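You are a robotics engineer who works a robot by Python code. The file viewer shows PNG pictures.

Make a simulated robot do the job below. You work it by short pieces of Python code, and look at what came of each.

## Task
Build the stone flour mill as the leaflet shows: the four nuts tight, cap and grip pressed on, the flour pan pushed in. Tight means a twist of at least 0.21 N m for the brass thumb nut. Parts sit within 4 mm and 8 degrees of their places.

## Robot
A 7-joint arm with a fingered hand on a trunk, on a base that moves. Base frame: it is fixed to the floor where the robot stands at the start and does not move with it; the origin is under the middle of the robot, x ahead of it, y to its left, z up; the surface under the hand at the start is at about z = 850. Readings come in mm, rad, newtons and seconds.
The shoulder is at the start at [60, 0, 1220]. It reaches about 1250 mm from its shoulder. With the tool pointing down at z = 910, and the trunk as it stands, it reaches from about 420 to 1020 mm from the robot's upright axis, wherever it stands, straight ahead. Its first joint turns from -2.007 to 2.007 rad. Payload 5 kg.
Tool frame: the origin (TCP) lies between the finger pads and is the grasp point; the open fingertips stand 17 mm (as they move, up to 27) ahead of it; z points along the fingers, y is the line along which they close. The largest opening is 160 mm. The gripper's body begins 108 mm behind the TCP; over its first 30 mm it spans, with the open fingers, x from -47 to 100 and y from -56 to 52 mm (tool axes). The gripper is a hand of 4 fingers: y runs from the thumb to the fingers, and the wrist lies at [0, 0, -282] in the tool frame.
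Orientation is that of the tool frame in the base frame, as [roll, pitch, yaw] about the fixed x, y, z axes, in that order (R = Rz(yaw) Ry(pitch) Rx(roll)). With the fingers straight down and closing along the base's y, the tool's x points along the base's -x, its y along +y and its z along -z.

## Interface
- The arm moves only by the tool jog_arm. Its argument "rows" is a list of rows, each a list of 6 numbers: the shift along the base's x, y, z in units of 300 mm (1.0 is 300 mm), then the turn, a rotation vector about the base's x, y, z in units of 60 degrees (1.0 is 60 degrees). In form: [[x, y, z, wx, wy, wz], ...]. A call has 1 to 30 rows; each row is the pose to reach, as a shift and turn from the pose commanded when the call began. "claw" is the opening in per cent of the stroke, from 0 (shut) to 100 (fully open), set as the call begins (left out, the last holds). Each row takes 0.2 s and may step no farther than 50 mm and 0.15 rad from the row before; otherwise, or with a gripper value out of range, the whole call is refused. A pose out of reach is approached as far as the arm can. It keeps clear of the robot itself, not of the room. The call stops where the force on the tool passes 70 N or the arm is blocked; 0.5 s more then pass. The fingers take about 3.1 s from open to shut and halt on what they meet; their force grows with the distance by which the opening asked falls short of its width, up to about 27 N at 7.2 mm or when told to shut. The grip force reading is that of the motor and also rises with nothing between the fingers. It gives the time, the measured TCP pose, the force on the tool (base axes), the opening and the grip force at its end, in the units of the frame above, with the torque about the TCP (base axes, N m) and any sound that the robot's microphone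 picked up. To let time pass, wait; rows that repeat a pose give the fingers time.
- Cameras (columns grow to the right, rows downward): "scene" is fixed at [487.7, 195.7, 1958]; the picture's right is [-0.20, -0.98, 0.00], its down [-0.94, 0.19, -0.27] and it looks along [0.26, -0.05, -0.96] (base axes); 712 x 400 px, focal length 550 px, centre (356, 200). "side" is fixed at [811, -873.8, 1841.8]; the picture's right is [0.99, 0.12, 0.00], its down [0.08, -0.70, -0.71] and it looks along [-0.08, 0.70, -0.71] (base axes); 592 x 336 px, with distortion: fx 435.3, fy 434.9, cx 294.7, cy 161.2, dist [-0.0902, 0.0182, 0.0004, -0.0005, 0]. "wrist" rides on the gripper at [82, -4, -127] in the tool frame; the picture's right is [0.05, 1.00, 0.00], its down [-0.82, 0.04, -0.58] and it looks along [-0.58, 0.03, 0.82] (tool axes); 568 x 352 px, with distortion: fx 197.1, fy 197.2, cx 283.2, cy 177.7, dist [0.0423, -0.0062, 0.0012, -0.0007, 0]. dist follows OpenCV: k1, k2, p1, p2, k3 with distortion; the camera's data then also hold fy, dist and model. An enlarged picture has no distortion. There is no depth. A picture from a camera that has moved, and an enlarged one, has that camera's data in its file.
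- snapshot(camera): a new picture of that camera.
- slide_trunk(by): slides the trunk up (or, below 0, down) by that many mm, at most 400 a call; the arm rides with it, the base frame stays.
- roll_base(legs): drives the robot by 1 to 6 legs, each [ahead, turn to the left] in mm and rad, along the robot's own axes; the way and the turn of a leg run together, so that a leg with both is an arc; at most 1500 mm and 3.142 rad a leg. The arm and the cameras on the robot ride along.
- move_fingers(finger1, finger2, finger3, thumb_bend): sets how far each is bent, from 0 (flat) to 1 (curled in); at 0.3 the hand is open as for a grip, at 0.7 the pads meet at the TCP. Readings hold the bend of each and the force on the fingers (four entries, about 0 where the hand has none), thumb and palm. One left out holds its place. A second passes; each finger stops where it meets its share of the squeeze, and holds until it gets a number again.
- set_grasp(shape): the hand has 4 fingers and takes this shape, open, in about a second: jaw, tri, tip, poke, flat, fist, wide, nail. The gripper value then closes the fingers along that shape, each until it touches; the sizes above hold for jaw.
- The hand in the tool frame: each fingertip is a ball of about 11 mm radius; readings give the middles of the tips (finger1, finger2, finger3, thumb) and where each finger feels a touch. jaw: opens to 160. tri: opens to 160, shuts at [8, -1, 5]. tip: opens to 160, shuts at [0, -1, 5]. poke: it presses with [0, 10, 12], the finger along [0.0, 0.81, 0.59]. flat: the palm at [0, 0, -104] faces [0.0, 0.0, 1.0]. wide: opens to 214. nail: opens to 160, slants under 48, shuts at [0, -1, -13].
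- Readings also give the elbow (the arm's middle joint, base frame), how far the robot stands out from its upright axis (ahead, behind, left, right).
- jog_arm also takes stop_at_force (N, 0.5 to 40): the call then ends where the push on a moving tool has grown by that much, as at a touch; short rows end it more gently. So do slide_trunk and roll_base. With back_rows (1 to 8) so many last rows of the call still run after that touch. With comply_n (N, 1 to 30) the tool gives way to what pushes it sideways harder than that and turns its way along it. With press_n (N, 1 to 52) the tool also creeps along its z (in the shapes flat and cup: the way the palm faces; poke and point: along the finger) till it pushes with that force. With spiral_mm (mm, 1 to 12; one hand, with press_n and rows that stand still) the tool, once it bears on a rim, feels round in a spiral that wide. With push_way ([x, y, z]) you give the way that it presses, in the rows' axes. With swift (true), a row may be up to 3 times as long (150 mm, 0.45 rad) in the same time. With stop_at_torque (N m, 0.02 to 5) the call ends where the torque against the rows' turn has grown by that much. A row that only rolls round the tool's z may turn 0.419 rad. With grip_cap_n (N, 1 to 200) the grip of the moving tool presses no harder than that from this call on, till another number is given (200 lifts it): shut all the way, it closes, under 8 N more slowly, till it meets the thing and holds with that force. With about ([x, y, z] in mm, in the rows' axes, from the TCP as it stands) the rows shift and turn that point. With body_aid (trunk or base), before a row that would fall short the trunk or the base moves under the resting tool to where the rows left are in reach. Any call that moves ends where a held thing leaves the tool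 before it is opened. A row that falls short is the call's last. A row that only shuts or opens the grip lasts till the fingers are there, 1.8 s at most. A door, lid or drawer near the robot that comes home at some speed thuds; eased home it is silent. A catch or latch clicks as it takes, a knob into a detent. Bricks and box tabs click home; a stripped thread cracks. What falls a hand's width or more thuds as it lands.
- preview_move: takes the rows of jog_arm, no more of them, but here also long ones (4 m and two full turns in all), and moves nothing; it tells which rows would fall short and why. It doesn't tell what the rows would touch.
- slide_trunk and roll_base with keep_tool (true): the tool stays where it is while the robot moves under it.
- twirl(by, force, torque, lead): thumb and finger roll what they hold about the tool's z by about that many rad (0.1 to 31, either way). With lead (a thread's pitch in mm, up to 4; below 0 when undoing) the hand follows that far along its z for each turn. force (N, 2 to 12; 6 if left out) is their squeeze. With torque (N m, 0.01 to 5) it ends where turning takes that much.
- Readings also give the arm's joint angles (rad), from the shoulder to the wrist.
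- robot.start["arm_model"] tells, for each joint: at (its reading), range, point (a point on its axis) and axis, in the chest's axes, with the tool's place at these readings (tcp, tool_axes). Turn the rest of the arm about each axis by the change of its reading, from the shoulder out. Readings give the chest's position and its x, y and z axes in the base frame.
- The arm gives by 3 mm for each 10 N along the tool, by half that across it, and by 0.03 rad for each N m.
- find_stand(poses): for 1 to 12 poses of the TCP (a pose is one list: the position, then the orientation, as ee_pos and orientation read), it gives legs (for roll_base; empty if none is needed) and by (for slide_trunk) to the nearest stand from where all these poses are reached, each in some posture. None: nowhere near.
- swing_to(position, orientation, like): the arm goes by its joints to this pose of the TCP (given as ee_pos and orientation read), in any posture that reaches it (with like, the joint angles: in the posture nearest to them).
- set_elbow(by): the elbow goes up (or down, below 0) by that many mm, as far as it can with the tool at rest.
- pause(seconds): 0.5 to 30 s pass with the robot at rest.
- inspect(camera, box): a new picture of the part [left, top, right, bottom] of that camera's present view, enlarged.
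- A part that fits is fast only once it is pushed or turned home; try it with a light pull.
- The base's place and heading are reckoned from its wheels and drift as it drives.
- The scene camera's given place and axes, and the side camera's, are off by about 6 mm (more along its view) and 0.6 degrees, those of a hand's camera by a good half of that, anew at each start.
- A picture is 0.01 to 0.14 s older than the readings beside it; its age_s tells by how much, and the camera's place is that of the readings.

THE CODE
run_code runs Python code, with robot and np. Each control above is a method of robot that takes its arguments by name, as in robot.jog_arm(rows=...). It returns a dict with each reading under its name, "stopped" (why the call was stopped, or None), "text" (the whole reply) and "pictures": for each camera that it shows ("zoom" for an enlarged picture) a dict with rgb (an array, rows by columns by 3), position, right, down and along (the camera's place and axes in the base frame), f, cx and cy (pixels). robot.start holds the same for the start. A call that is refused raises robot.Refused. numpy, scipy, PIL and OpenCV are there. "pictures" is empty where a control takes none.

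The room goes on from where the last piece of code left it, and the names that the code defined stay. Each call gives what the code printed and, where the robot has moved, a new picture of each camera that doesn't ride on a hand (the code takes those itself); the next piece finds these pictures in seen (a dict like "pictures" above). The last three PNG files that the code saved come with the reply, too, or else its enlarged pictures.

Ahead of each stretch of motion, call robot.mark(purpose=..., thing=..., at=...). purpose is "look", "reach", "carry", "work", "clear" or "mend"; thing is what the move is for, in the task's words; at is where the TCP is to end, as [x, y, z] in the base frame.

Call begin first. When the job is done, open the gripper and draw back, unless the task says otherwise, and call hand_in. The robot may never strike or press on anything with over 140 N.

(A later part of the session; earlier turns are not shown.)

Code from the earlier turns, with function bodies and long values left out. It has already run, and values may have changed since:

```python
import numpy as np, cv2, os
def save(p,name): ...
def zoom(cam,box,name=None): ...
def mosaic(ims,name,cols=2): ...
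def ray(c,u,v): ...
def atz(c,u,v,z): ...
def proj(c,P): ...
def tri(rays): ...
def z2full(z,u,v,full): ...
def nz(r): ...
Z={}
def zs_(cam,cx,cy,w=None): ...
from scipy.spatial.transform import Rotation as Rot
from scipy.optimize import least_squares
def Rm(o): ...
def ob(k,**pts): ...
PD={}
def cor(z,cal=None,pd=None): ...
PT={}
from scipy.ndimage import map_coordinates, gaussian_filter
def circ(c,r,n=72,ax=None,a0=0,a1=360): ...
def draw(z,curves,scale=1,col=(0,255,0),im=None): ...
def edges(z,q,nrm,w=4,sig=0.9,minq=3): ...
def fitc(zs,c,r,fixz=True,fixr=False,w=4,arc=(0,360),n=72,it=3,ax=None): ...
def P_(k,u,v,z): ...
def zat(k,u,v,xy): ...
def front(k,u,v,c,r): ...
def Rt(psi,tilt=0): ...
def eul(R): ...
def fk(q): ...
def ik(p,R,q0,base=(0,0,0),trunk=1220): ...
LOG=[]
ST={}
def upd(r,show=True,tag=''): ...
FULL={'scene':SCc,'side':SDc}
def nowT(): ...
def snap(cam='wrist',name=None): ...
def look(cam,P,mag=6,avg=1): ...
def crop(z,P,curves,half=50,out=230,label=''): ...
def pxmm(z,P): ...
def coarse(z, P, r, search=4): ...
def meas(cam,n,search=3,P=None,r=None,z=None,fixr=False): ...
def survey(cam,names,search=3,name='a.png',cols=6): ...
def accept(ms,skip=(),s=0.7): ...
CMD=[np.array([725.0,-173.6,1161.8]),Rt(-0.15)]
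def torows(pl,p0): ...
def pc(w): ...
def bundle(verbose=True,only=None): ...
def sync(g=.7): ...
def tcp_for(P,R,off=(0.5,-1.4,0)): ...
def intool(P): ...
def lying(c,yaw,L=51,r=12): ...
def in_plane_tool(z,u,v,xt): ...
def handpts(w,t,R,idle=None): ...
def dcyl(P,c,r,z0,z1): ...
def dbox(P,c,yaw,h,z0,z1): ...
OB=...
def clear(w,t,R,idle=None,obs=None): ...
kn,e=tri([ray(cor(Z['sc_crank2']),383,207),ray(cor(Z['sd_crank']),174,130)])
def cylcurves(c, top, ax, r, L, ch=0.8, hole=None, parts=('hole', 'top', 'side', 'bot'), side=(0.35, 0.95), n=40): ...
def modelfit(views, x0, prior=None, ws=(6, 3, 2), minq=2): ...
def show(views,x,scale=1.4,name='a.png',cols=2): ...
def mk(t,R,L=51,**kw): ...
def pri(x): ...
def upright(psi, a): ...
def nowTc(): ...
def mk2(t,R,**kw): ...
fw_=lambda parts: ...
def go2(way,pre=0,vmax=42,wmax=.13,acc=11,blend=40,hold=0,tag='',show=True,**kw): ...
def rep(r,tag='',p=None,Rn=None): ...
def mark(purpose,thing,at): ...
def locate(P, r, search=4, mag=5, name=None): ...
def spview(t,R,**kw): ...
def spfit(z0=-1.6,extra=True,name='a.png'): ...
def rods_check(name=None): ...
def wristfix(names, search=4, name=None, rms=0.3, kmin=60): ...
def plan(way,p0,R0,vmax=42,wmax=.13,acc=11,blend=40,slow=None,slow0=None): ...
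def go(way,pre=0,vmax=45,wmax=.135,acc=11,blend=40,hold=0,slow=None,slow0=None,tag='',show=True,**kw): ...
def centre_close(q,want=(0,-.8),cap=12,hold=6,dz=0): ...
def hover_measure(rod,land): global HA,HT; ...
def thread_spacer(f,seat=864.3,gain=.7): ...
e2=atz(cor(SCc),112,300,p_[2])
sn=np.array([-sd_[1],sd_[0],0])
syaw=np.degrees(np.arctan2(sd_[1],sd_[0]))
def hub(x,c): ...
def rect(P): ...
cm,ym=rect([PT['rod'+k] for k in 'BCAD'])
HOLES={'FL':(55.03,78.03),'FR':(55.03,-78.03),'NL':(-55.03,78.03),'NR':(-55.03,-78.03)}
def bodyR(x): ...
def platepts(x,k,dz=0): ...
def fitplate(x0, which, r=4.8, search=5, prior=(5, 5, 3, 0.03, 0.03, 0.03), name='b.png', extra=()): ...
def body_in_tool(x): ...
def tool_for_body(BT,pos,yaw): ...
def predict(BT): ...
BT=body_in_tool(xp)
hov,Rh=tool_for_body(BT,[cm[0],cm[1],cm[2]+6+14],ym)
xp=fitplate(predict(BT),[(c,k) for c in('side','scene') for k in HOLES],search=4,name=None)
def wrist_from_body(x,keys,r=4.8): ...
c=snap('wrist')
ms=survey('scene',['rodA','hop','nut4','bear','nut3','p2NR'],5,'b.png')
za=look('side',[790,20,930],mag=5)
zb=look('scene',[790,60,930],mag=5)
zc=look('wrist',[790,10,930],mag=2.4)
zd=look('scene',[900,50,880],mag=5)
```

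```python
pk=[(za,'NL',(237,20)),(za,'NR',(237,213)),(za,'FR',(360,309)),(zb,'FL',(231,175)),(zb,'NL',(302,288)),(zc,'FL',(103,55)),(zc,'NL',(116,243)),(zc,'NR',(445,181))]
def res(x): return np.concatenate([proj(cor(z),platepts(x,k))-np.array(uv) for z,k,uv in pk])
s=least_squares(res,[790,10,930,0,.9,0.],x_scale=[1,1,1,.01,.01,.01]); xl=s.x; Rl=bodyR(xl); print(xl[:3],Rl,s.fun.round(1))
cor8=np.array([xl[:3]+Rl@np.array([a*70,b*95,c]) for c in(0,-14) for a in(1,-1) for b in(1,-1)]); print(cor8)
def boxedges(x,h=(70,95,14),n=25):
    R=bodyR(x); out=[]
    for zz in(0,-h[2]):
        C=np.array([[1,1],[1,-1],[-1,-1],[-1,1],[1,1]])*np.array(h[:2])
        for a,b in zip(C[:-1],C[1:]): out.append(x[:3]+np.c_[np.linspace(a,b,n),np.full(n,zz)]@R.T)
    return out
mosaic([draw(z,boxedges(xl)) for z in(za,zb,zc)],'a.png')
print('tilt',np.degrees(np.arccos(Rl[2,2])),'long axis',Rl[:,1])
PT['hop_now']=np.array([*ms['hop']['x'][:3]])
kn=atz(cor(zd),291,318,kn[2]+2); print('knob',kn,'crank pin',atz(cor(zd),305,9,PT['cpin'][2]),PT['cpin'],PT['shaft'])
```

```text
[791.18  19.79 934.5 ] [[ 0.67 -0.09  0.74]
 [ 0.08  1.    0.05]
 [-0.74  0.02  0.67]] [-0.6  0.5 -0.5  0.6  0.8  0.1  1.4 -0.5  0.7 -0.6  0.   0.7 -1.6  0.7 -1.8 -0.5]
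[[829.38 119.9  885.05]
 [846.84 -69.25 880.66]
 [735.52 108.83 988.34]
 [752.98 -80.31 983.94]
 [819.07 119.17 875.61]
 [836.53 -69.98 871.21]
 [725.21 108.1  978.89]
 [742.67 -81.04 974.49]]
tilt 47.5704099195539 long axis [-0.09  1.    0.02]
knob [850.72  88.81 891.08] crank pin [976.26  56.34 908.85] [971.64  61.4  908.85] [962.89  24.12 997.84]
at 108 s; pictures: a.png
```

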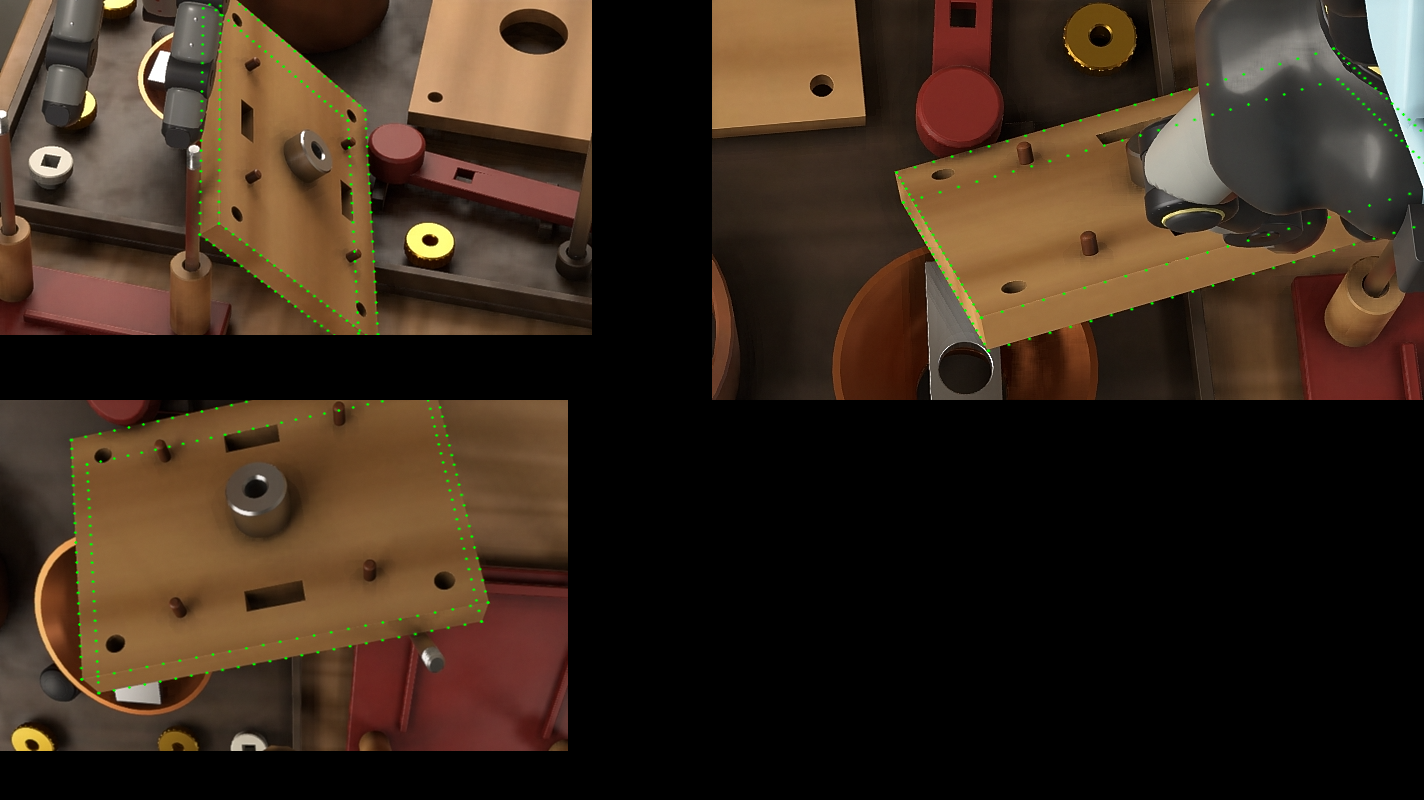

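```python
mark('mend','fallen lower plate',xl[:3])
r=robot.set_grasp(shape='wide'); upd(r,False); rep(r); print(r['fingertips'],r['bend'])
fw=snap(name='c.png')
t,R=nowT()
a=look('wrist',t+R@[0,-90,-35],mag=2); b=look('wrist',t+R@[15,90,-35],mag=2); c=look('side',t+R@[0,0,-40],mag=3); d=look('scene',t+R@[0,0,-40],mag=3)
tips=[t+R@np.array(p) for p in r['fingertips']]
mosaic([draw(z,[tips]) for z in(a,b,c,d)],'a.png')
```

```text
t109.3 p[722.6, -6.5, 1088.8] psi 172.4 F[0.2, -0.2, -1.3] T[-0.03, 0.0, 0.02] w169.5 g0.1 ff[0.0, 0.0, 0.0, 0.1, 0.0, 0.1] 
[[29.7, 118.7, -12.0], [-0.1, 109.7, -6.3], [-30.0, 119.5, -10.7], [0.3, -109.9, -9.8]] [0.07, 0.15, 0.07, 0.34]
at 110 s; pictures: scene, side, c.png, a.png
```

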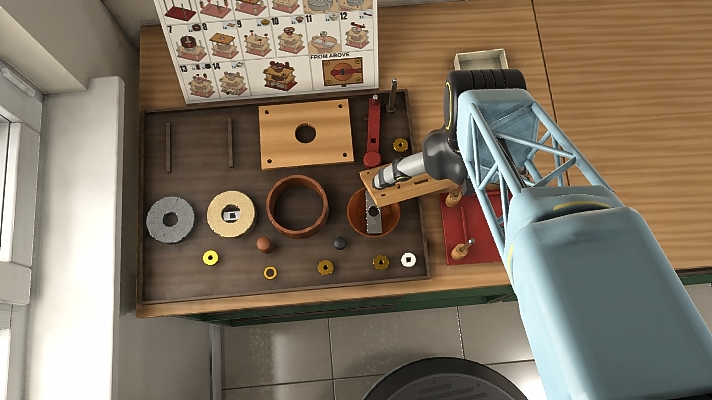

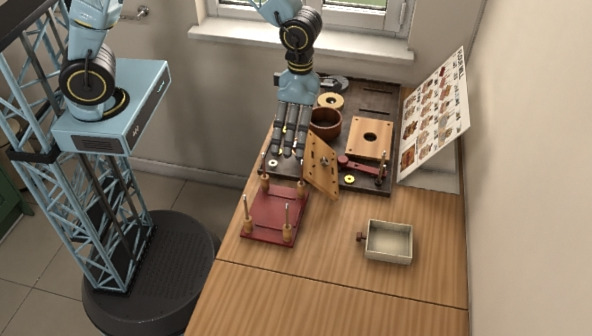

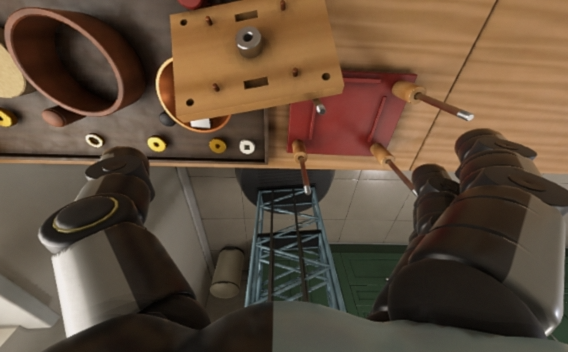

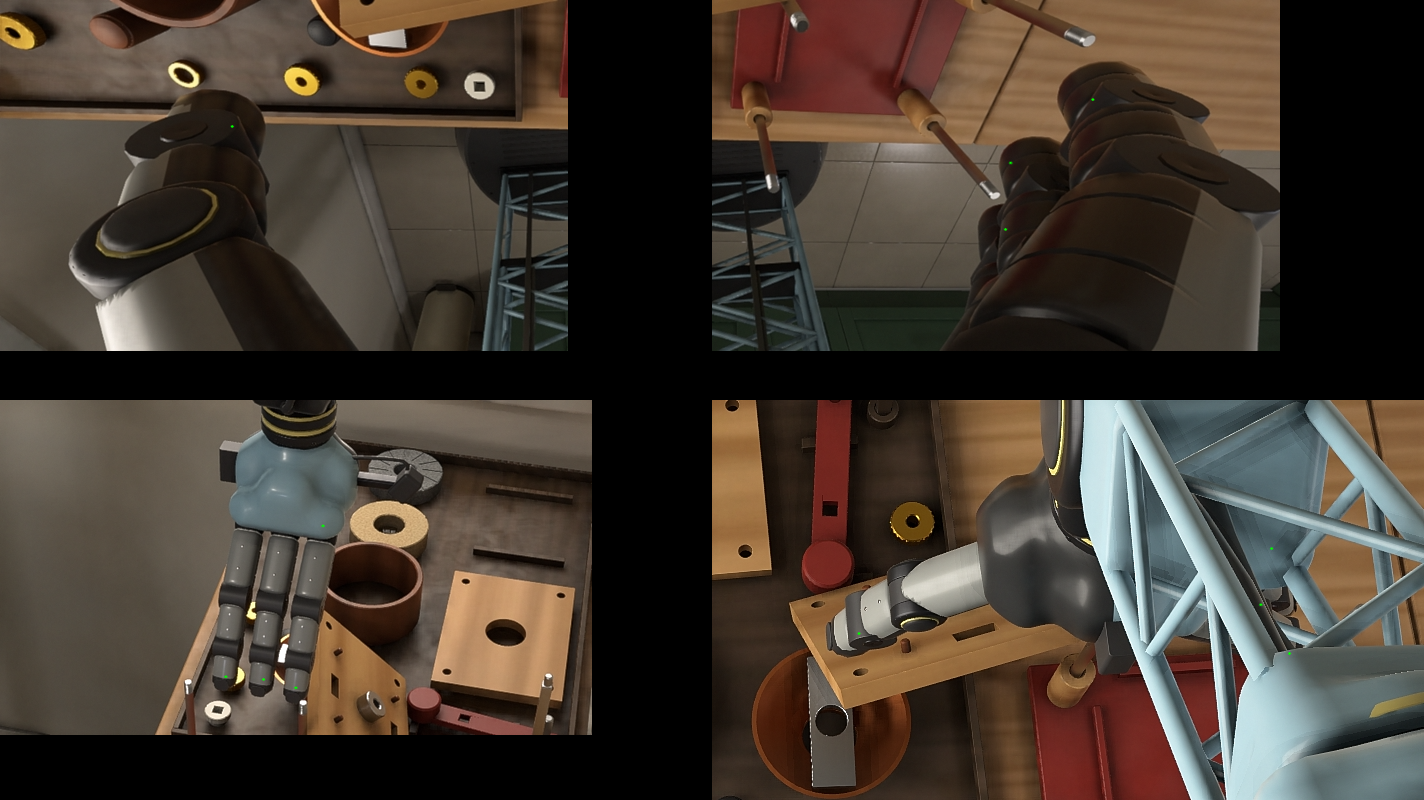

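```python
PD.pop('t%.1f'%ST['clock'],None)
fw=snap(name='c.png'); a=look('wrist',t+R@[0,-90,-35],mag=2); b=look('wrist',t+R@[15,90,-35],mag=2)
mosaic([a,b],'a.png')
print({k:fw[k] for k in('age_s',)})
for nm,z_,uv,xt in [('thumb mid',a,(157,223),15),('thumb dist',a,(180,137),13),('f1 pip',b,(503,175),42),('f1 dip',b,(448,95),41)]:
    print(nm,in_plane_tool(z_,*uv,xt))
```

```text
{'age_s': 0.098}
thumb mid [ 15.   -81.61 -68.3 ]
thumb dist [  13.   -102.8   -34.87]
f1 pip [ 42.    89.1  -69.66]
f1 dip [ 41.   114.16 -32.31]
at 110 s; pictures: c.png, a.png
```

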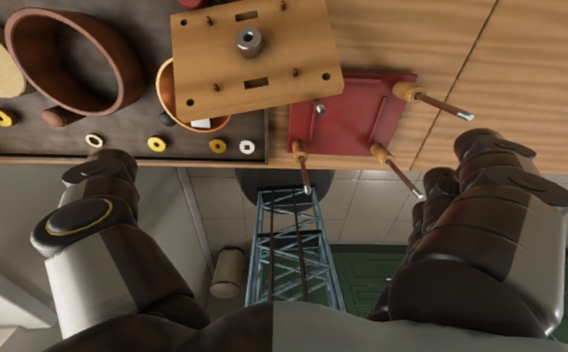

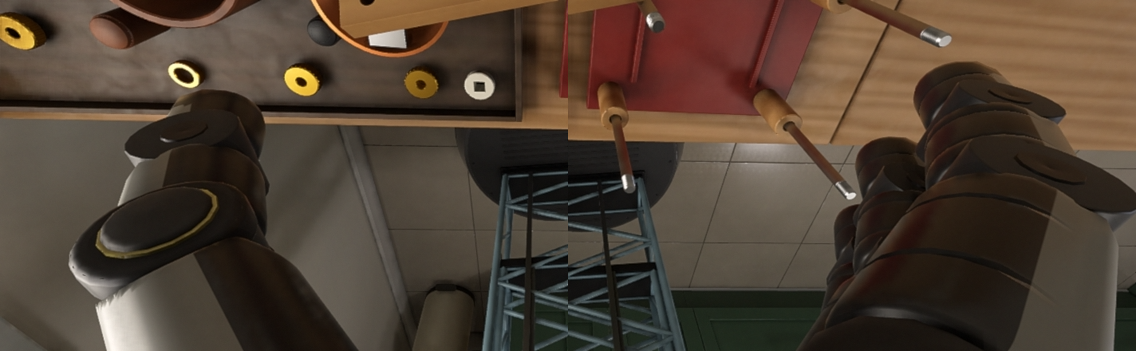

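```python
def widepts(w,t,R):
    d=(214-w)/2
    ch=[([(0,-36,-108),(0,-82+d*.4,-68),(0,-104+d*.8,-36+d*.4),(0,-119+d,-14+d*.6)],13.)]+[([(x,38,-110),(x,80-d*.4,-66),(x,106-d*.8,-34+d*.4),(x,118-d,-11+d*.7)],11.5) for x in(0,30,-30)]
    out=[]
    for k,(c,r_) in enumerate(ch):
        c=np.array(c,float)
        for a,b in zip(c[:-1],c[1:]):
            for u in np.linspace(0,1,8): out.append([*(t+R@(a+u*(b-a))),r_,k])
    for x in(-35,0,35):
        for y in(-40,0,40):
            for zz in(-122,-150): out.append([*(t+R@np.array([x,y,zz])),18,4])
    out.append([*(t+R@np.array([88,-4,-136])),18,5]); out.append([*(t+R@np.array([60,-4,-140])),16,5]); out.append([*(t+R@np.array([-52,0,-145])),22,6])
    for zz,rr in((-190,40),(-230,45),(-282,70)): out.append([*(t+R@np.array([0,0,zz])),rr,7])
    return np.array(out)
hn=PT['hop_now']
def dhop(P):
    rr=np.hypot(P[:,0]-hn[0],P[:,1]-hn[1]); seg=np.linspace([49,912],[24,878],12)
    d=np.min(np.hypot(rr[:,None]-seg[:,0],P[:,2:3]-seg[:,1]),1); return np.minimum(d,dbox(P,hn,-5,(45,13),905,912))
OB['hopper']=dhop; OB['knob']=lambda P:dcyl(P,kn,17.5,865,891); OB['crank']=lambda P:dbox(P,(920,71),-14.5,(70,12),865,878)
def clearw(w,t,R,lim=25):
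    H=widepts(w,t,R); o={}
    for k,f in OB.items():
        d=f(H)-H[:,3]
        if d.min()<lim: o[k]=(round(float(d.min()),1),int(H[d.argmin(),4]))
    return o
def widegrip(x,s,depth,delta,th=14,flip=False):
    Rb=bodyR(x); Rg=Rb@(np.diag([1.,-1,-1]) if not flip else np.diag([-1.,1,-1]))@Rot.from_euler('y',delta,degrees=True).as_matrix()
    mid=x[:3]+Rb@np.array([s,0,-th/2-depth]); return mid-Rg@np.array([0,-.5,-4.5]),Rg
for s_,dp,dl in [(0,0,0),(-5,4,0),(-8,4,4),(-8,6,6),(-12,5,5)]:
    tg,Rg=widegrip(xl,s_,dp,dl); print(s_,dp,dl,tg,Rg[:,2],clearw(214,tg,Rg),clearw(190,tg,Rg).get('hopper'))
tg,Rg=widegrip(xl,-8,4,4)
for h in(20,40,70,100,130): print(h,clearw(214,tg+[0,0,h],Rg))
```

```text
Traceback (most recent call last):
  File "code54", line 31, in <module>
    tg,Rg=widegrip(xl,s_,dp,dl); print(s_,dp,dl,tg,Rg[:,2],clearw(214,tg,Rg),clearw(190,tg,Rg).get('hopper'))
                                                           ~~~~~~^^^^^^^^^^^
  File "code54", line 24, in clearw
    d=f(H)-H[:,3]
      ~^^^
  File "code40", line 4, in <lambda>
    OB['sill']=lambda P:dbox(P,e2+sn*100,syaw,(500,101),945,p_[2]+1)
                                                            ~~^^^
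IndexError: string index out of range
at 110 s; pictures: none, as the robot has not moved
```

```python
def fixed(f,*a): return lambda P:f(P,*a)
OB['sill']=fixed(dbox,(e2+sn*100).copy(),float(syaw),(500,101),945,983)
OB['knob']=fixed(dcyl,kn.copy(),17.5,865,891)
for s_,dp,dl in [(0,0,0),(-5,4,0),(-8,4,4),(-8,6,6),(-12,5,5)]:
    tg,Rg=widegrip(xl,s_,dp,dl); print(s_,dp,dl,tg,Rg[:,2],clearw(214,tg,Rg),clearw(190,tg,Rg).get('hopper'))
tg,Rg=widegrip(xl,-8,4,4)
for h in(20,40,70,100,130): print(h,clearw(214,tg+[0,0,h],Rg))
```

```text
0 0 0 [782.76  18.69 926.73] [-0.74 -0.05 -0.67] {'hopper': (14.1, 0), 'shaft': (-1.2, 5)} (9.2, 0)
-5 4 0 [776.46  18.09 927.72] [-0.74 -0.05 -0.67] {'hopper': (15.0, 0), 'shaft': (4.2, 5)} (10.0, 0)
-8 4 4 [774.67  17.88 929.71] [-0.69 -0.05 -0.72] {'hopper': (18.0, 0), 'shaft': (7.7, 5)} (12.2, 0)
-8 6 6 [773.31  17.79 928.25] [-0.66 -0.04 -0.75] {'hopper': (17.1, 0), 'shaft': (10.2, 5)} (10.9, 0)
-12 5 5 [771.31  17.52 931.93] [-0.68 -0.05 -0.74] {'hopper': (20.9, 0), 'shaft': (11.3, 5)} (14.5, 0)
20 {'shaft': (7.7, 5)}
40 {'shaft': (9.4, 5)}
70 {}
100 {}
130 {}
at 110 s; pictures: none, as the robot has not moved
```

```python
tg,Rg=widegrip(xl,-10,4,4)
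CMD[0]=np.array(ST['ee_pos'])+[-.5,1,-.5]; CMD[1]=Rm(ST['orientation'])
way=[(np.array([760,14,1070.]),Rg),(tg+[0,0,80],None),(tg+[0,0,45],None)]
pl=plan(way,CMD[0],CMD[1],30,.135,8,30); print(robot.preview_move(rows=[[float(a) for a in x_] for x_ in torows(pl,CMD[0])])['text'])
print([min([v[0] for v in clearw(214,p,Rot.from_rotvec(v_).as_matrix()@CMD[1],200).values()]) for p,v_ in pl])
r=go(way,vmax=30,acc=8,blend=30,slow=(20,10),claw=100)
print(r['fingertips'],r['joint angles'])
snap(name='c.png'); t,R=nowT()
a=look('side',[860,20,980],mag=3); b=look('scene',[860,20,980],mag=3)
H=widepts(214,t,R)
mosaic([draw(a,[H[:,:3]]+boxedges(xl),1.4),draw(b,[H[:,:3]],1.2)],'a.png')
```

```text
every row is in reach
fingertips at the last pose, as now bent (base frame): [[815.0, -100.0, 961.0], [791.0, -101.0, 980.0], [771.0, -104.0, 1002.0], [772.0, 131.0, 988.0]]
[101.4, 97.2, 91.5, 85.9, 81.4, 78.1, 70.4, 58.1, 33.0, 18.7, 13.4]
 t112.5 p[772.7, 16.3, 974.2] psi -174.8 F[-0.6, -0.5, 0.7] T[-0.02, 0.02, 0.04] w212.8 g0.1 ff[0.0, 0.0, 0.1, 0.0, 0.1, 0.0] err[-0.6 -1.4 -2. ] [-0.07  0.11 -0.07] 
[[29.7, 118.7, -12.0], [-0.2, 118.3, -12.6], [-29.4, 118.2, -12.5], [0.3, -119.0, -15.8]] [-0.234, 0.997, -0.325, 1.367, 0.183, 1.581, 1.34]
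at 112 s; pictures: scene, side, c.png, a.png
```

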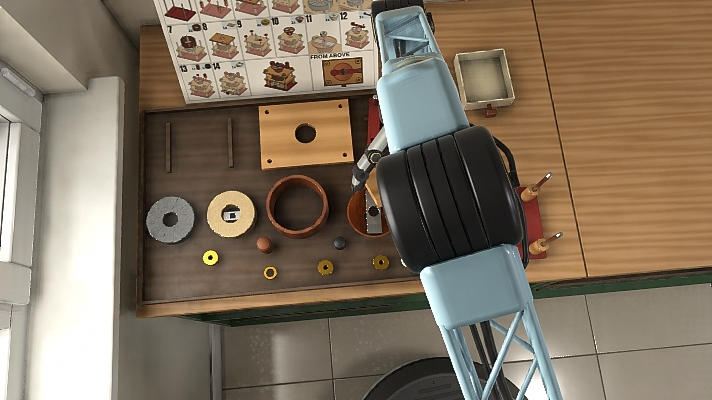

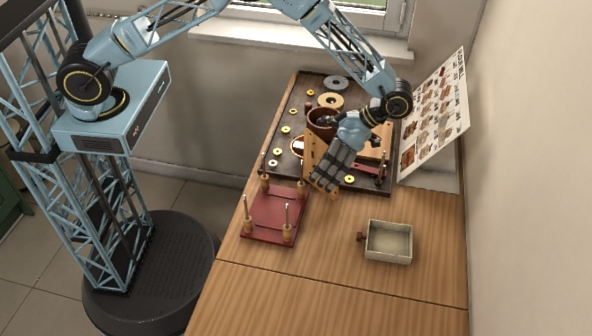

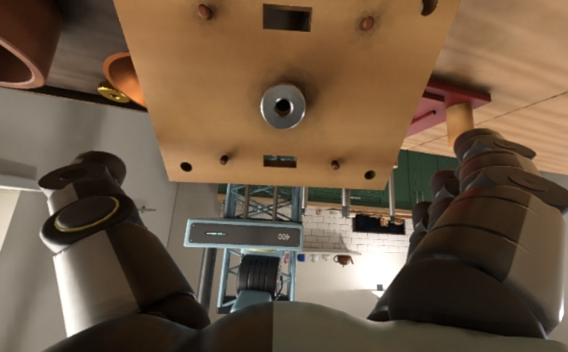

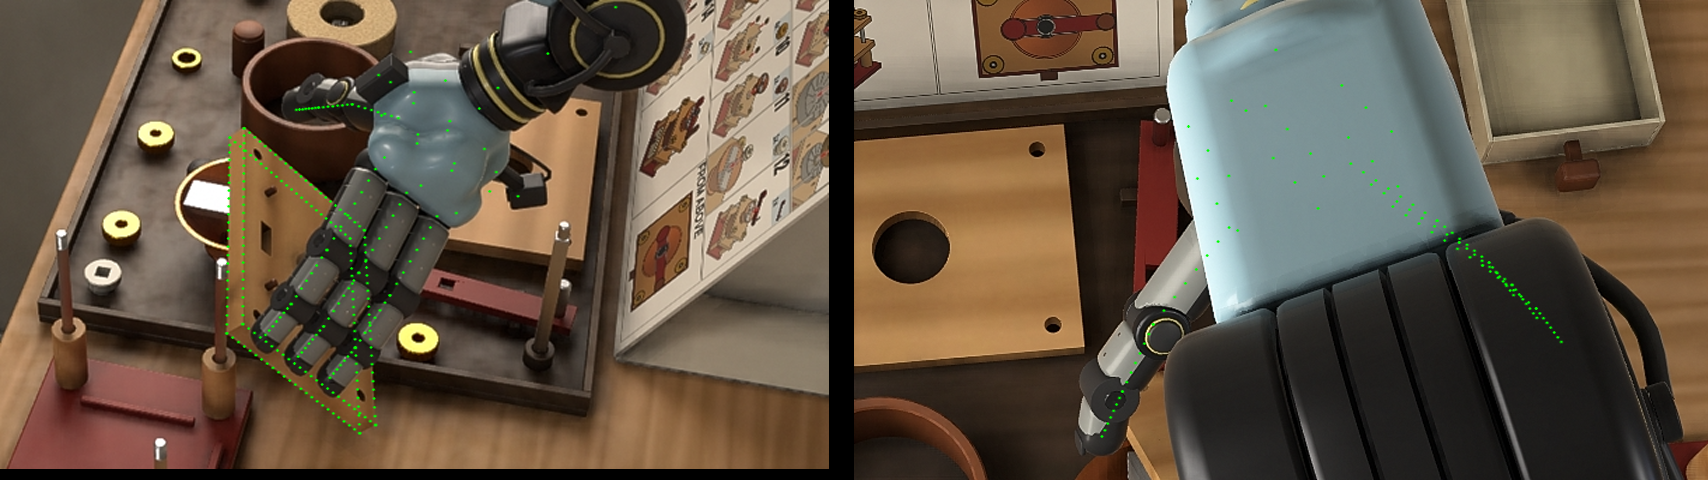

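```python
def meas_tilted(cam,P,ax,r,search=4):
    z=look(cam,P)
    if z is None: return None
    e1=np.cross(ax,[0,1,0]); e1/=np.linalg.norm(e1); e2=np.cross(ax,e1); best=None
    c=cor(z); im=z['_g']=gaussian_filter(z['rgb'].astype(float),(.9,.9,0))
    q=proj(c,circ(P,r,48,ax)); t=np.roll(q,-1,0)-np.roll(q,1,0); nr=np.stack([t[:,1],-t[:,0]],1); nr/=np.linalg.norm(nr,axis=1)[:,None]
    k=pxmm(z,P); g=np.linspace(-search*k,search*k,41); sh=np.stack([a.ravel() for a in np.meshgrid(g,g)],1); Q=q[None]+sh[:,None]
    samp=lambda P:np.stack([map_coordinates(im[...,j],[P[...,1],P[...,0]],order=1,mode='nearest') for j in range(3)],-1)
    e=np.sqrt(np.linalg.norm(samp(Q+1.2*nr)-samp(Q-1.2*nr),axis=-1)).mean(1); uv=proj(c,P)+sh[e.argmax()]
    o,d=ray(c,*uv); P2=o+d*((P-o)@ax)/(d@ax)
    x,e,k=modelfit([(z,lambda x,c:[circ(P2+x[0]*e1+x[1]*e2,x[2],60,ax)])],[0,0,r],ws=(3,2))
    return P2+x[0]*e1+x[1]*e2,x[2],e,k
for k in('NL','NR'):
    P=platepts(xl,k); m=meas_tilted('wrist',P,Rl[:,2],4.8); print(k,Rl.T@(m[0]-P),m[1:])
P=xl[:3]+Rl[:,2]*16; m=meas_tilted('wrist',P,Rl[:,2],6.2); print(Rl.T@(m[0]-P),m[1:],intool(m[0]))
r=go((tg,None),vmax=6,acc=4,stop_at_force=3)
snap(name='c.png'); t,R=nowT(); a=look('side',[860,20,940],mag=3)
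save(draw(a,boxedges(xl),1.6),'a.png'); print(R.T@(xl[:3]-t))
```

```text
NL [ 1.62  1.32 -0.  ] (np.float64(4.828820087426311), 0.09691070885519365, 60)
NR [ 2.2  -0.34  0.  ] (np.float64(4.774131926958506), 0.19928706626524342, 59)
[ 2.16 -0.1   0.  ] (np.float64(6.063236254256888), 0.4402735633146918, 25) [44.22 -0.83 -0.01]
 t114.8 p[774.6, 16.1, 930.3] psi -174.6 F[-1.2, -0.9, -0.1] T[0.0, -0.01, 0.0] w212.8 g0.1 ff[0.1, 0.0, 0.1, 0.1, 0.0, 0.0] err[ 1.3 -1.6 -0.9] [-0.11  0.11  0.09] 
[  9.32  -2.22 -14.64]
at 115 s; pictures: scene, side, c.png, a.png
```

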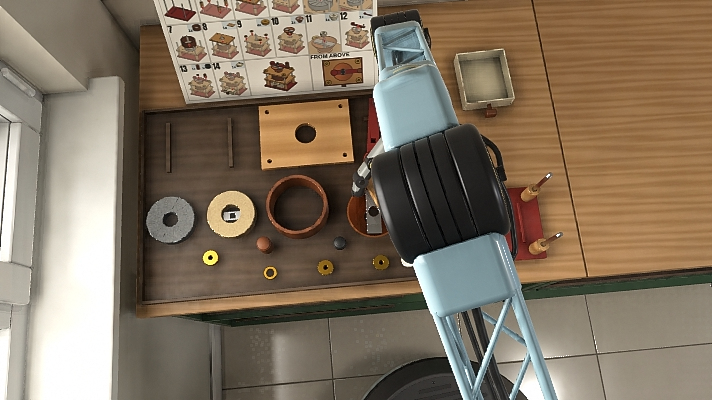

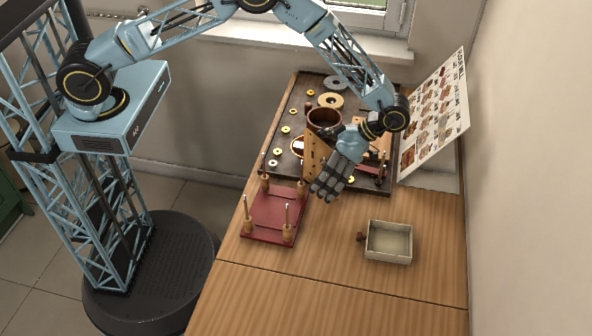

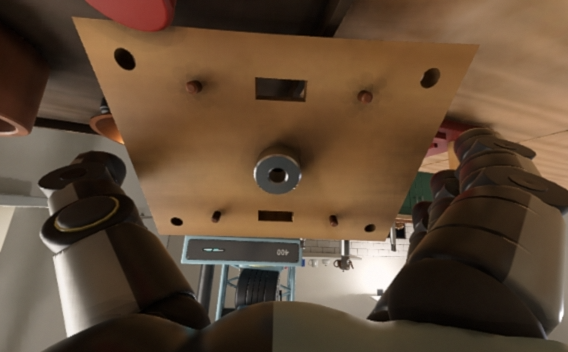

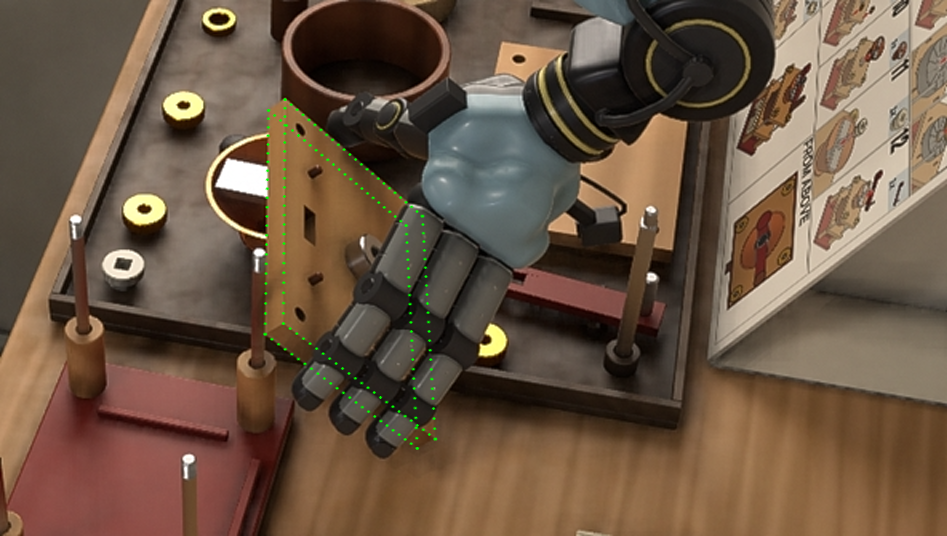

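```python
r=go((CMD[0]+CMD[1]@np.array([0,-1.0,3.]),None),hold=7,claw=0,grip_cap_n=20)
print(r['fingertips'],r['bend'])
snap(name='c.png')
def plate_in_tool(x0t,keys=('FL','FR','NL','NR'),r=4.8,search=5,hub=True):
    # x0t: (centre, rotation) guess in the tool frame; fit to the holes seen by the wrist camera
    t,R=nowTc(); c0=t+R@x0t[0]; Rb=R@x0t[1]; D=[]
    for k in keys:
        loc=np.array([*HOLES[k],0.]); m=meas_tilted('wrist',c0+Rb@loc,Rb[:,2],r,search)
        if m and m[3]>45 and m[2]<.4 and abs(m[1]-r)<.4: D.append((loc,m[0],k))
    cam=cor(FULL['wrist'])['position']
    def res(x):
        Q=Rot.from_rotvec(x[3:]).as_matrix()@Rb; o=[x[:3]/8,x[3:]/.1]
        for loc,P,k in D:
            a=c0+x[:3]+Q@loc-cam; b=P-cam; o.append((a/np.linalg.norm(a)-b/np.linalg.norm(b))*1200)
        return np.concatenate(o)
    s=least_squares(res,np.zeros(6)); out=(R.T@(c0+s.x[:3]-t),R.T@Rot.from_rotvec(s.x[3:]).as_matrix()@Rb)
    print('in tool',out[0],'rot',np.degrees(Rot.from_matrix(out[1]@np.diag([1.,-1,-1])).as_rotvec()),[k for *_,k in D],'cost %.1f'%s.cost); return out
BT=plate_in_tool(body_in_tool(xl))
```

```text
t116.6 p[772.5, 16.3, 929.6] psi -174.7 F[0.96, -1.05, 0.54] T[-0.06, -0.02, 0.06] w195.3 g19.9 ff[6.6, 5.7, 7.5, 0.0, 17.1, 0.0] err[ 1.3 -2.3  0.6] [-0.14 -0.01  0.01] touch: [[30.2, 91.3, -14.9], [-0.2, 91.3, -16.0], [-31.4, 91.8, -18.3], [0.2, -98.2, -16.3]]
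[[30.6, 103.0, -2.0], [-0.3, 104.2, -1.9], [-29.9, 104.2, -2.7], [-0.9, -110.0, -8.1]] [0.21, 0.2, 0.2, 0.0]
in tool [ 11.12  -1.97 -15.95] rot [ 0.13 -2.96 -0.66] ['FL', 'FR', 'NL', 'NR'] cost 0.1
at 117 s; pictures: scene, side, c.png
```

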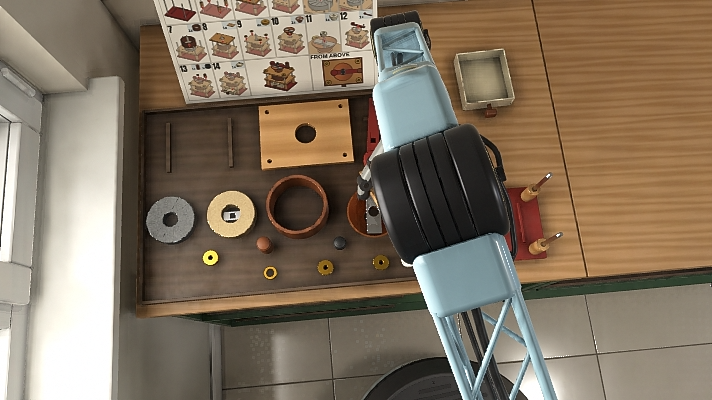

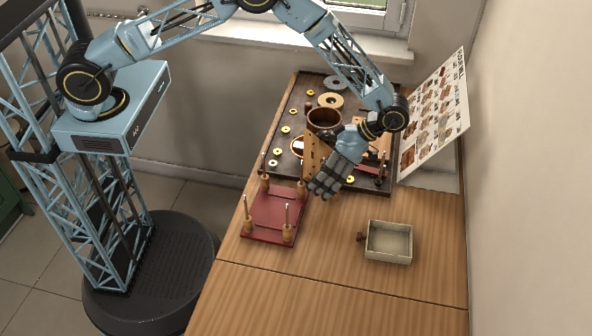

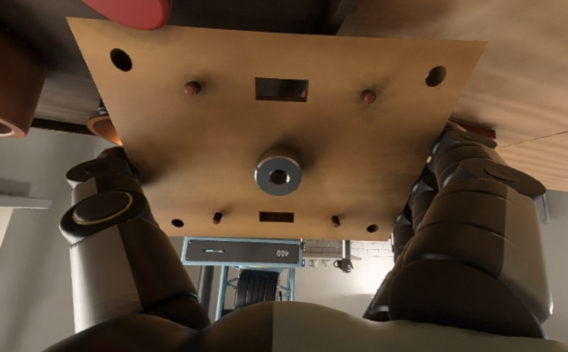

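```python
r=go((CMD[0]+[1.5,0,12],None),vmax=4,acc=2)
snap(); BT1=plate_in_tool(BT); print(r['fingertips'])
r=go((CMD[0]+[0,0,12],None),vmax=2,acc=2)
snap(); BT2=plate_in_tool(BT1); print(r['fingertips'])
```

```text
t117.8 p[773.2, 16.7, 938.9] psi -174.6 F[0.8, 0.4, -3.5] T[0.01, 0.06, 0.02] w195.1 g20.3 ff[6.2, 5.5, 7.5, 0.0, 18.9, 0.0] err[ 0.5 -1.9 -2.1] [-0.07  0.11  0.11] touch: [[29.6, 90.9, -14.1], [0.1, 92.3, -16.1], [-30.9, 91.6, -18.4], [0.0, -98.1, -17.0]]
in tool [ 10.91  -4.   -17.69] rot [ 0.24 -3.21 -0.58] ['FL', 'FR', 'NL', 'NR'] cost 0.1
[[30.4, 102.7, -1.3], [-0.4, 103.3, -2.0], [-30.0, 103.8, -1.9], [-0.3, -110.7, -8.5]]
 t119.5 p[773.6, 17.4, 952.8] psi -174.7 F[0.2, 0.8, -3.7] T[-0.01, 0.03, -0.03] w195.3 g19.4 ff[5.6, 6.7, 7.0, 0.0, 18.9, 0.2] err[ 0.9 -1.2 -0.2] [-0.14  0.04  0.01] touch: [[30.6, 90.7, -13.3], [0.0, 92.5, -16.5], [-31.0, 92.4, -17.8], [0.1, -98.4, -17.0]]
in tool [ 11.68  -2.94 -17.46] rot [ 0.31 -3.13 -0.7 ] ['FL', 'FR', 'NL', 'NR'] cost 0.1
[[30.4, 102.7, -1.3], [-0.4, 103.3, -2.0], [-30.0, 103.8, -1.9], [-0.3, -110.7, -8.5]]
at 120 s; pictures: scene, side, 467_zoom.png, 468_zoom.png, 469_zoom.png
```

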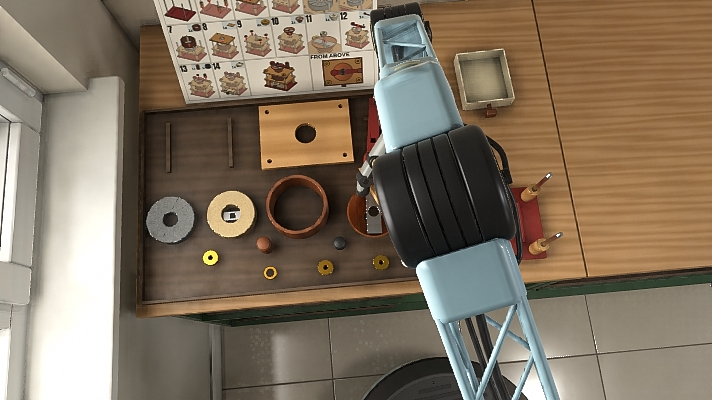

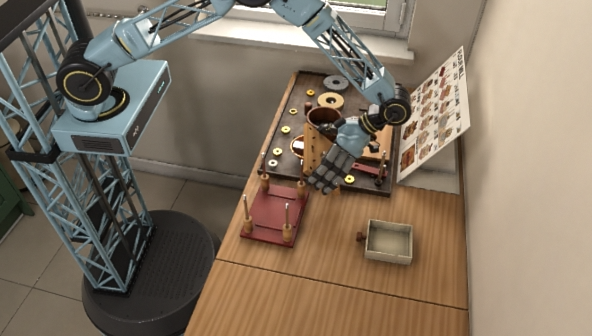

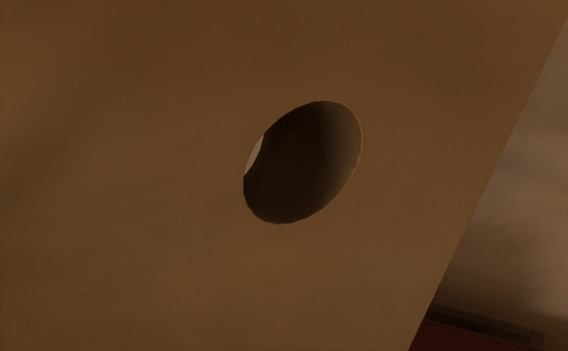

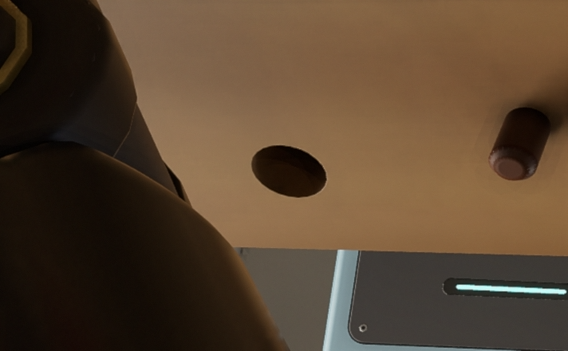

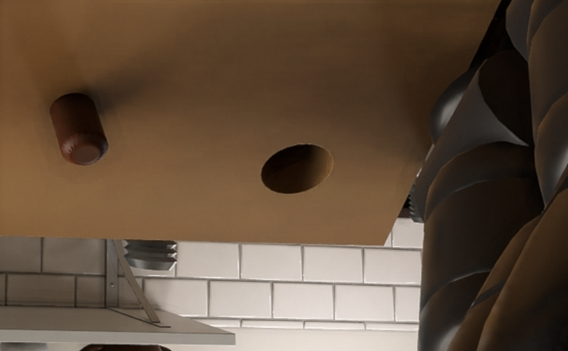

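```python
seenp={}
for k,z in Z.items():
    if z.get('cam')=='wrist' and 'T' in z:
        t,R=z['T']; A=np.array([z['right'],z['down'],z['along']],float).T
        key=(z['pose'],tuple(z['position']))
        if key not in seenp: seenp[key]=(R.T@(np.array(z['position'])-t),R.T@A)
ref=seenp[list(seenp)[0]][1]
for k,(p,A) in seenp.items(): print(k[0],p,np.degrees(Rot.from_matrix(A@ref.T).as_rotvec()))
```

```text
w0 [  82.65   -4.45 -126.53] [-0. -0. -0.]
t2.1 [  84.13   -5.74 -124.44] [ 0.09 -0.13 -0.07]
t6.4 [  83.3    -4.48 -127.77] [-0.07 -0.03  0.04]
t7.8 [  79.59   -4.02 -126.57] [-0.   -0.   -0.07]
t11.8 [  81.     -4.18 -126.06] [0.14 0.06 0.05]
t14.3 [  82.02   -3.87 -126.4 ] [ 0.05  0.06 -0.01]
t15.5 [  82.44   -1.87 -126.74] [ 0.08 -0.03  0.01]
t18.9 [  82.37   -3.01 -126.02] [0.2  0.16 0.17]
t23.5 [  81.18   -3.51 -127.1 ] [0.07 0.08 0.05]
t38.5 [  84.29   -4.09 -126.09] [ 0.1  -0.04  0.01]
t40.2 [  82.02   -3.83 -125.98] [0.08 0.02 0.02]
t42.1 [  81.79   -4.66 -126.88] [0.06 0.03 0.05]
t47.4 [  80.78   -2.74 -126.2 ] [0.31 0.07 0.05]
t60.0 [  80.98   -3.13 -128.18] [0.18 0.02 0.14]
t61.8 [  80.82   -3.62 -126.38] [ 0.05 -0.09  0.12]
t66.4 [  80.95   -3.58 -126.28] [0.25 0.01 0.02]
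t78.3 [  81.7    -3.79 -126.75] [0.2  0.06 0.1 ]
t86.4 [  80.12   -3.34 -127.06] [0.19 0.19 0.05]
t98.4 [  81.85   -2.87 -127.83] [0.15 0.06 0.08]
t102.5 [  81.81   -5.01 -125.42] [-0.05  0.12  0.05]
t104.2 [  80.64   -4.12 -126.22] [-0.01  0.13 -0.  ]
t108.4 [  83.16   -2.65 -126.07] [0.16 0.03 0.06]
t109.3 [  81.8    -2.74 -124.91] [ 0.07  0.1  -0.06]
t112.5 [  83.12   -3.4  -128.21] [0.06 0.05 0.03]
t116.6 [  81.39   -3.26 -124.91] [-0.01  0.05  0.05]
t117.8 [  81.11   -4.79 -127.08] [0.01 0.01 0.12]
t119.5 [  81.97   -3.51 -126.9 ] [ 0.16 -0.03 -0.  ]
at 120 s; pictures: none, as the robot has not moved
```

```python
MP=np.mean([v[0] for v in seenp.values()],0); MA=Rot.from_matrix([v[1] for v in seenp.values()]).mean().as_matrix(); print(MP,MA.round(4))
MP=np.array([81.85,-3.8,-126.6])
def snap(cam='wrist',name=None):
    z=dict(robot.snapshot(camera=cam)['pictures'][cam],cam=cam)
    if cam=='wrist':
        A=np.array([z['right'],z['down'],z['along']],float).T; U,_,Vt=np.linalg.svd(A); R=U@Vt@MA.T
        z['T']=(np.array(z['position'])-R@MP,R); z['pose']='t%.1f'%ST['clock']; FULL['wrist']=z
    if name: save(z,name)
    return z
def nowTc():
    if FULL['wrist']['pose']!='t%.1f'%ST['clock']: snap()
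    t,R=FULL['wrist']['T']; e=PD.get(FULL['wrist']['pose'])
    return (t,R) if e is None else (t+e[:3],Rot.from_rotvec(e[3:]).as_matrix()@R)
def intool(P):
    t,R=nowTc(); return R.T@(np.array(P)-t)
snap(); BT=plate_in_tool(BT2)
hov,Rh=tool_for_body(BT,[cm[0],cm[1],cm[2]+6+14],ym); print(hov)
p0=CMD[0].copy()
way=[(p0+[1,0,62],None),(np.array([770,10,1062.]),Rot.from_rotvec(.7*Rot.from_matrix(Rh@CMD[1].T).as_rotvec()).as_matrix()@CMD[1]),(np.array([720,-50,1062.]),Rh),([hov[0],hov[1],1050],None),(hov,None)]
pl=plan(way,CMD[0],CMD[1],25,.12,6,25,slow=(12,7),slow0=(35,12)); print(len(pl))
def platedist(p,R):
    Rb=R@BT[1]; c=p+R@BT[0]; out=[]
    for n in('rodA','rodB','rodC','rodD','shaft'):
        P=PT[n]-np.c_[np.zeros((30,2)),np.linspace(0,120,30)]; q=(P-c)@Rb+[0,0,7]; d=abs(q)-[70,95,7]; out.append((np.linalg.norm(np.maximum(d,0),axis=1)+np.minimum(d.max(1),0)).min()-4)
    return round(min(out),1)
print([(platedist(p,Rot.from_rotvec(v).as_matrix()@CMD[1]),min([w[0] for w in clearw(190,p,Rot.from_rotvec(v).as_matrix()@CMD[1],300).values()])) for p,v in pl])
```

```text
[  81.81   -3.71 -126.48] [[ 0.05 -0.82 -0.58]
 [ 1.    0.04  0.03]
 [ 0.   -0.58  0.82]]
in tool [ 11.7   -3.14 -17.08] rot [ 0.26 -3.08 -0.65] ['FL', 'FR', 'NL', 'NR'] cost 0.0
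[ 660.28 -123.8  1013.63]
20
[(np.float64(1.2), 9.7), (np.float64(2.4), 11.8), (np.float64(10.7), 18.1), (np.float64(19.8), 28.0), (np.float64(31.2), 36.1), (np.float64(36.7), 41.1), (np.float64(41.1), 45.7), (np.float64(46.6), 51.0), (np.float64(52.5), 56.6), (np.float64(53.6), 64.8), (np.float64(50.8), 77.4), (np.float64(49.8), 67.6), (np.float64(48.6), 53.0), (np.float64(45.7), 41.6), (np.float64(42.6), 38.7), (np.float64(37.8), 34.9), (np.float64(25.6), 28.3), (np.float64(14.9), 22.3), (np.float64(7.9), 19.4), (np.float64(2.0), 17.4)]
at 120 s; pictures: 473_zoom.png, 474_zoom.png, 475_zoom.png
```

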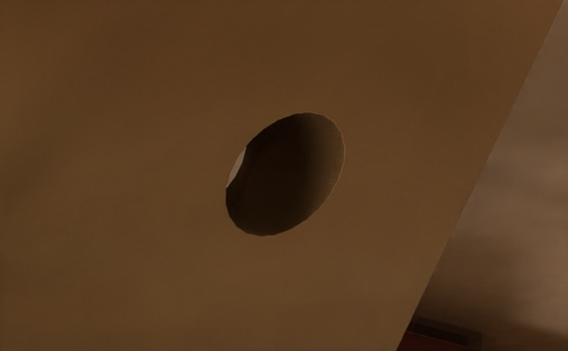

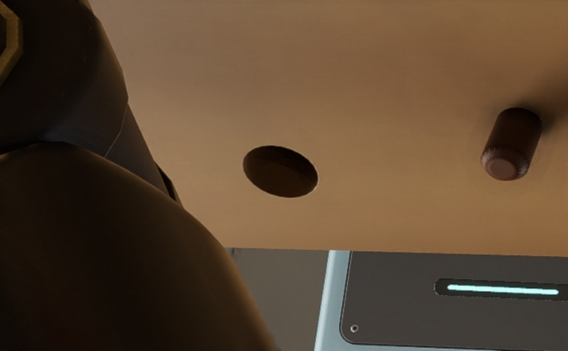

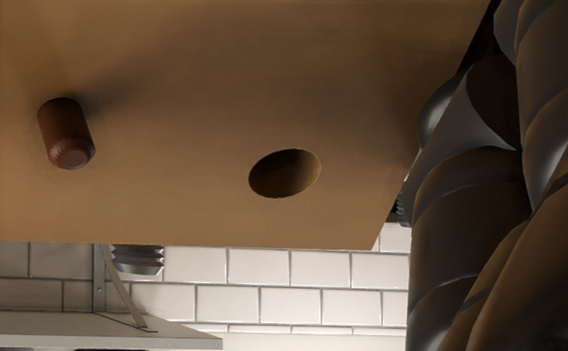

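```python
Qm=Rot.from_euler('z',ym,degrees=True).as_matrix()
rest=np.array([cm[0],cm[1],cm[2]+14])+Qm@[9.5,0,0]
hov,Rh=tool_for_body(BT,rest+[0,0,6],ym)
way[-2]=([hov[0]+5,hov[1]+8,1048],None); way[-1]=(hov,None)
mark('mend','lower plate',hov-[0,0,6])
r=go(way,vmax=25,wmax=.12,acc=6,blend=25,slow=(12,7),slow0=(35,12))
print(r['fingertips'])
snap(name='c.png'); BT=plate_in_tool(BT)
xp=fitplate(predict(BT),[(c,k) for c in('side','scene') for k in HOLES],search=4,name='b.png')
print('offset in mill frame',Qm.T@(xp[:3]-cm-[0,0,14]))
```

```text
t122.7 p[728.1, -42.3, 1062.6] psi 172.5 F[-1.2, -1.1, -0.5] T[0.01, -0.05, 0.04] w171.3 g0.1 ff[0.0, 0.0, 0.1, 0.0, 0.1, 0.1] err[58.4 82.8 49. ] [0.26 2.44 0.82] STOP: stopped in row 14: the held thing left the tool; the commanded pose is now the measured one stopped in row 14: the held thing left the tool; the commanded pose is now the measured one
[[29.2, 97.7, 2.0], [-0.2, 79.6, 6.3], [-29.9, 95.4, 4.3], [0.7, -104.7, -3.3]]
in tool [ 11.7   -3.14 -17.08] rot [ 0.26 -3.08 -0.65] [] cost 0.0
plate [ 740.03  -40.89 1079.42] tilt [0.29 2.52] yaw -6.84 sd [5. 5. 3.] [1.72 1.72 1.72] cost 0.0 []
offset in mill frame [57.24 89.67 54.12]
at 125 s; pictures: scene, side, c.png, b.png
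```

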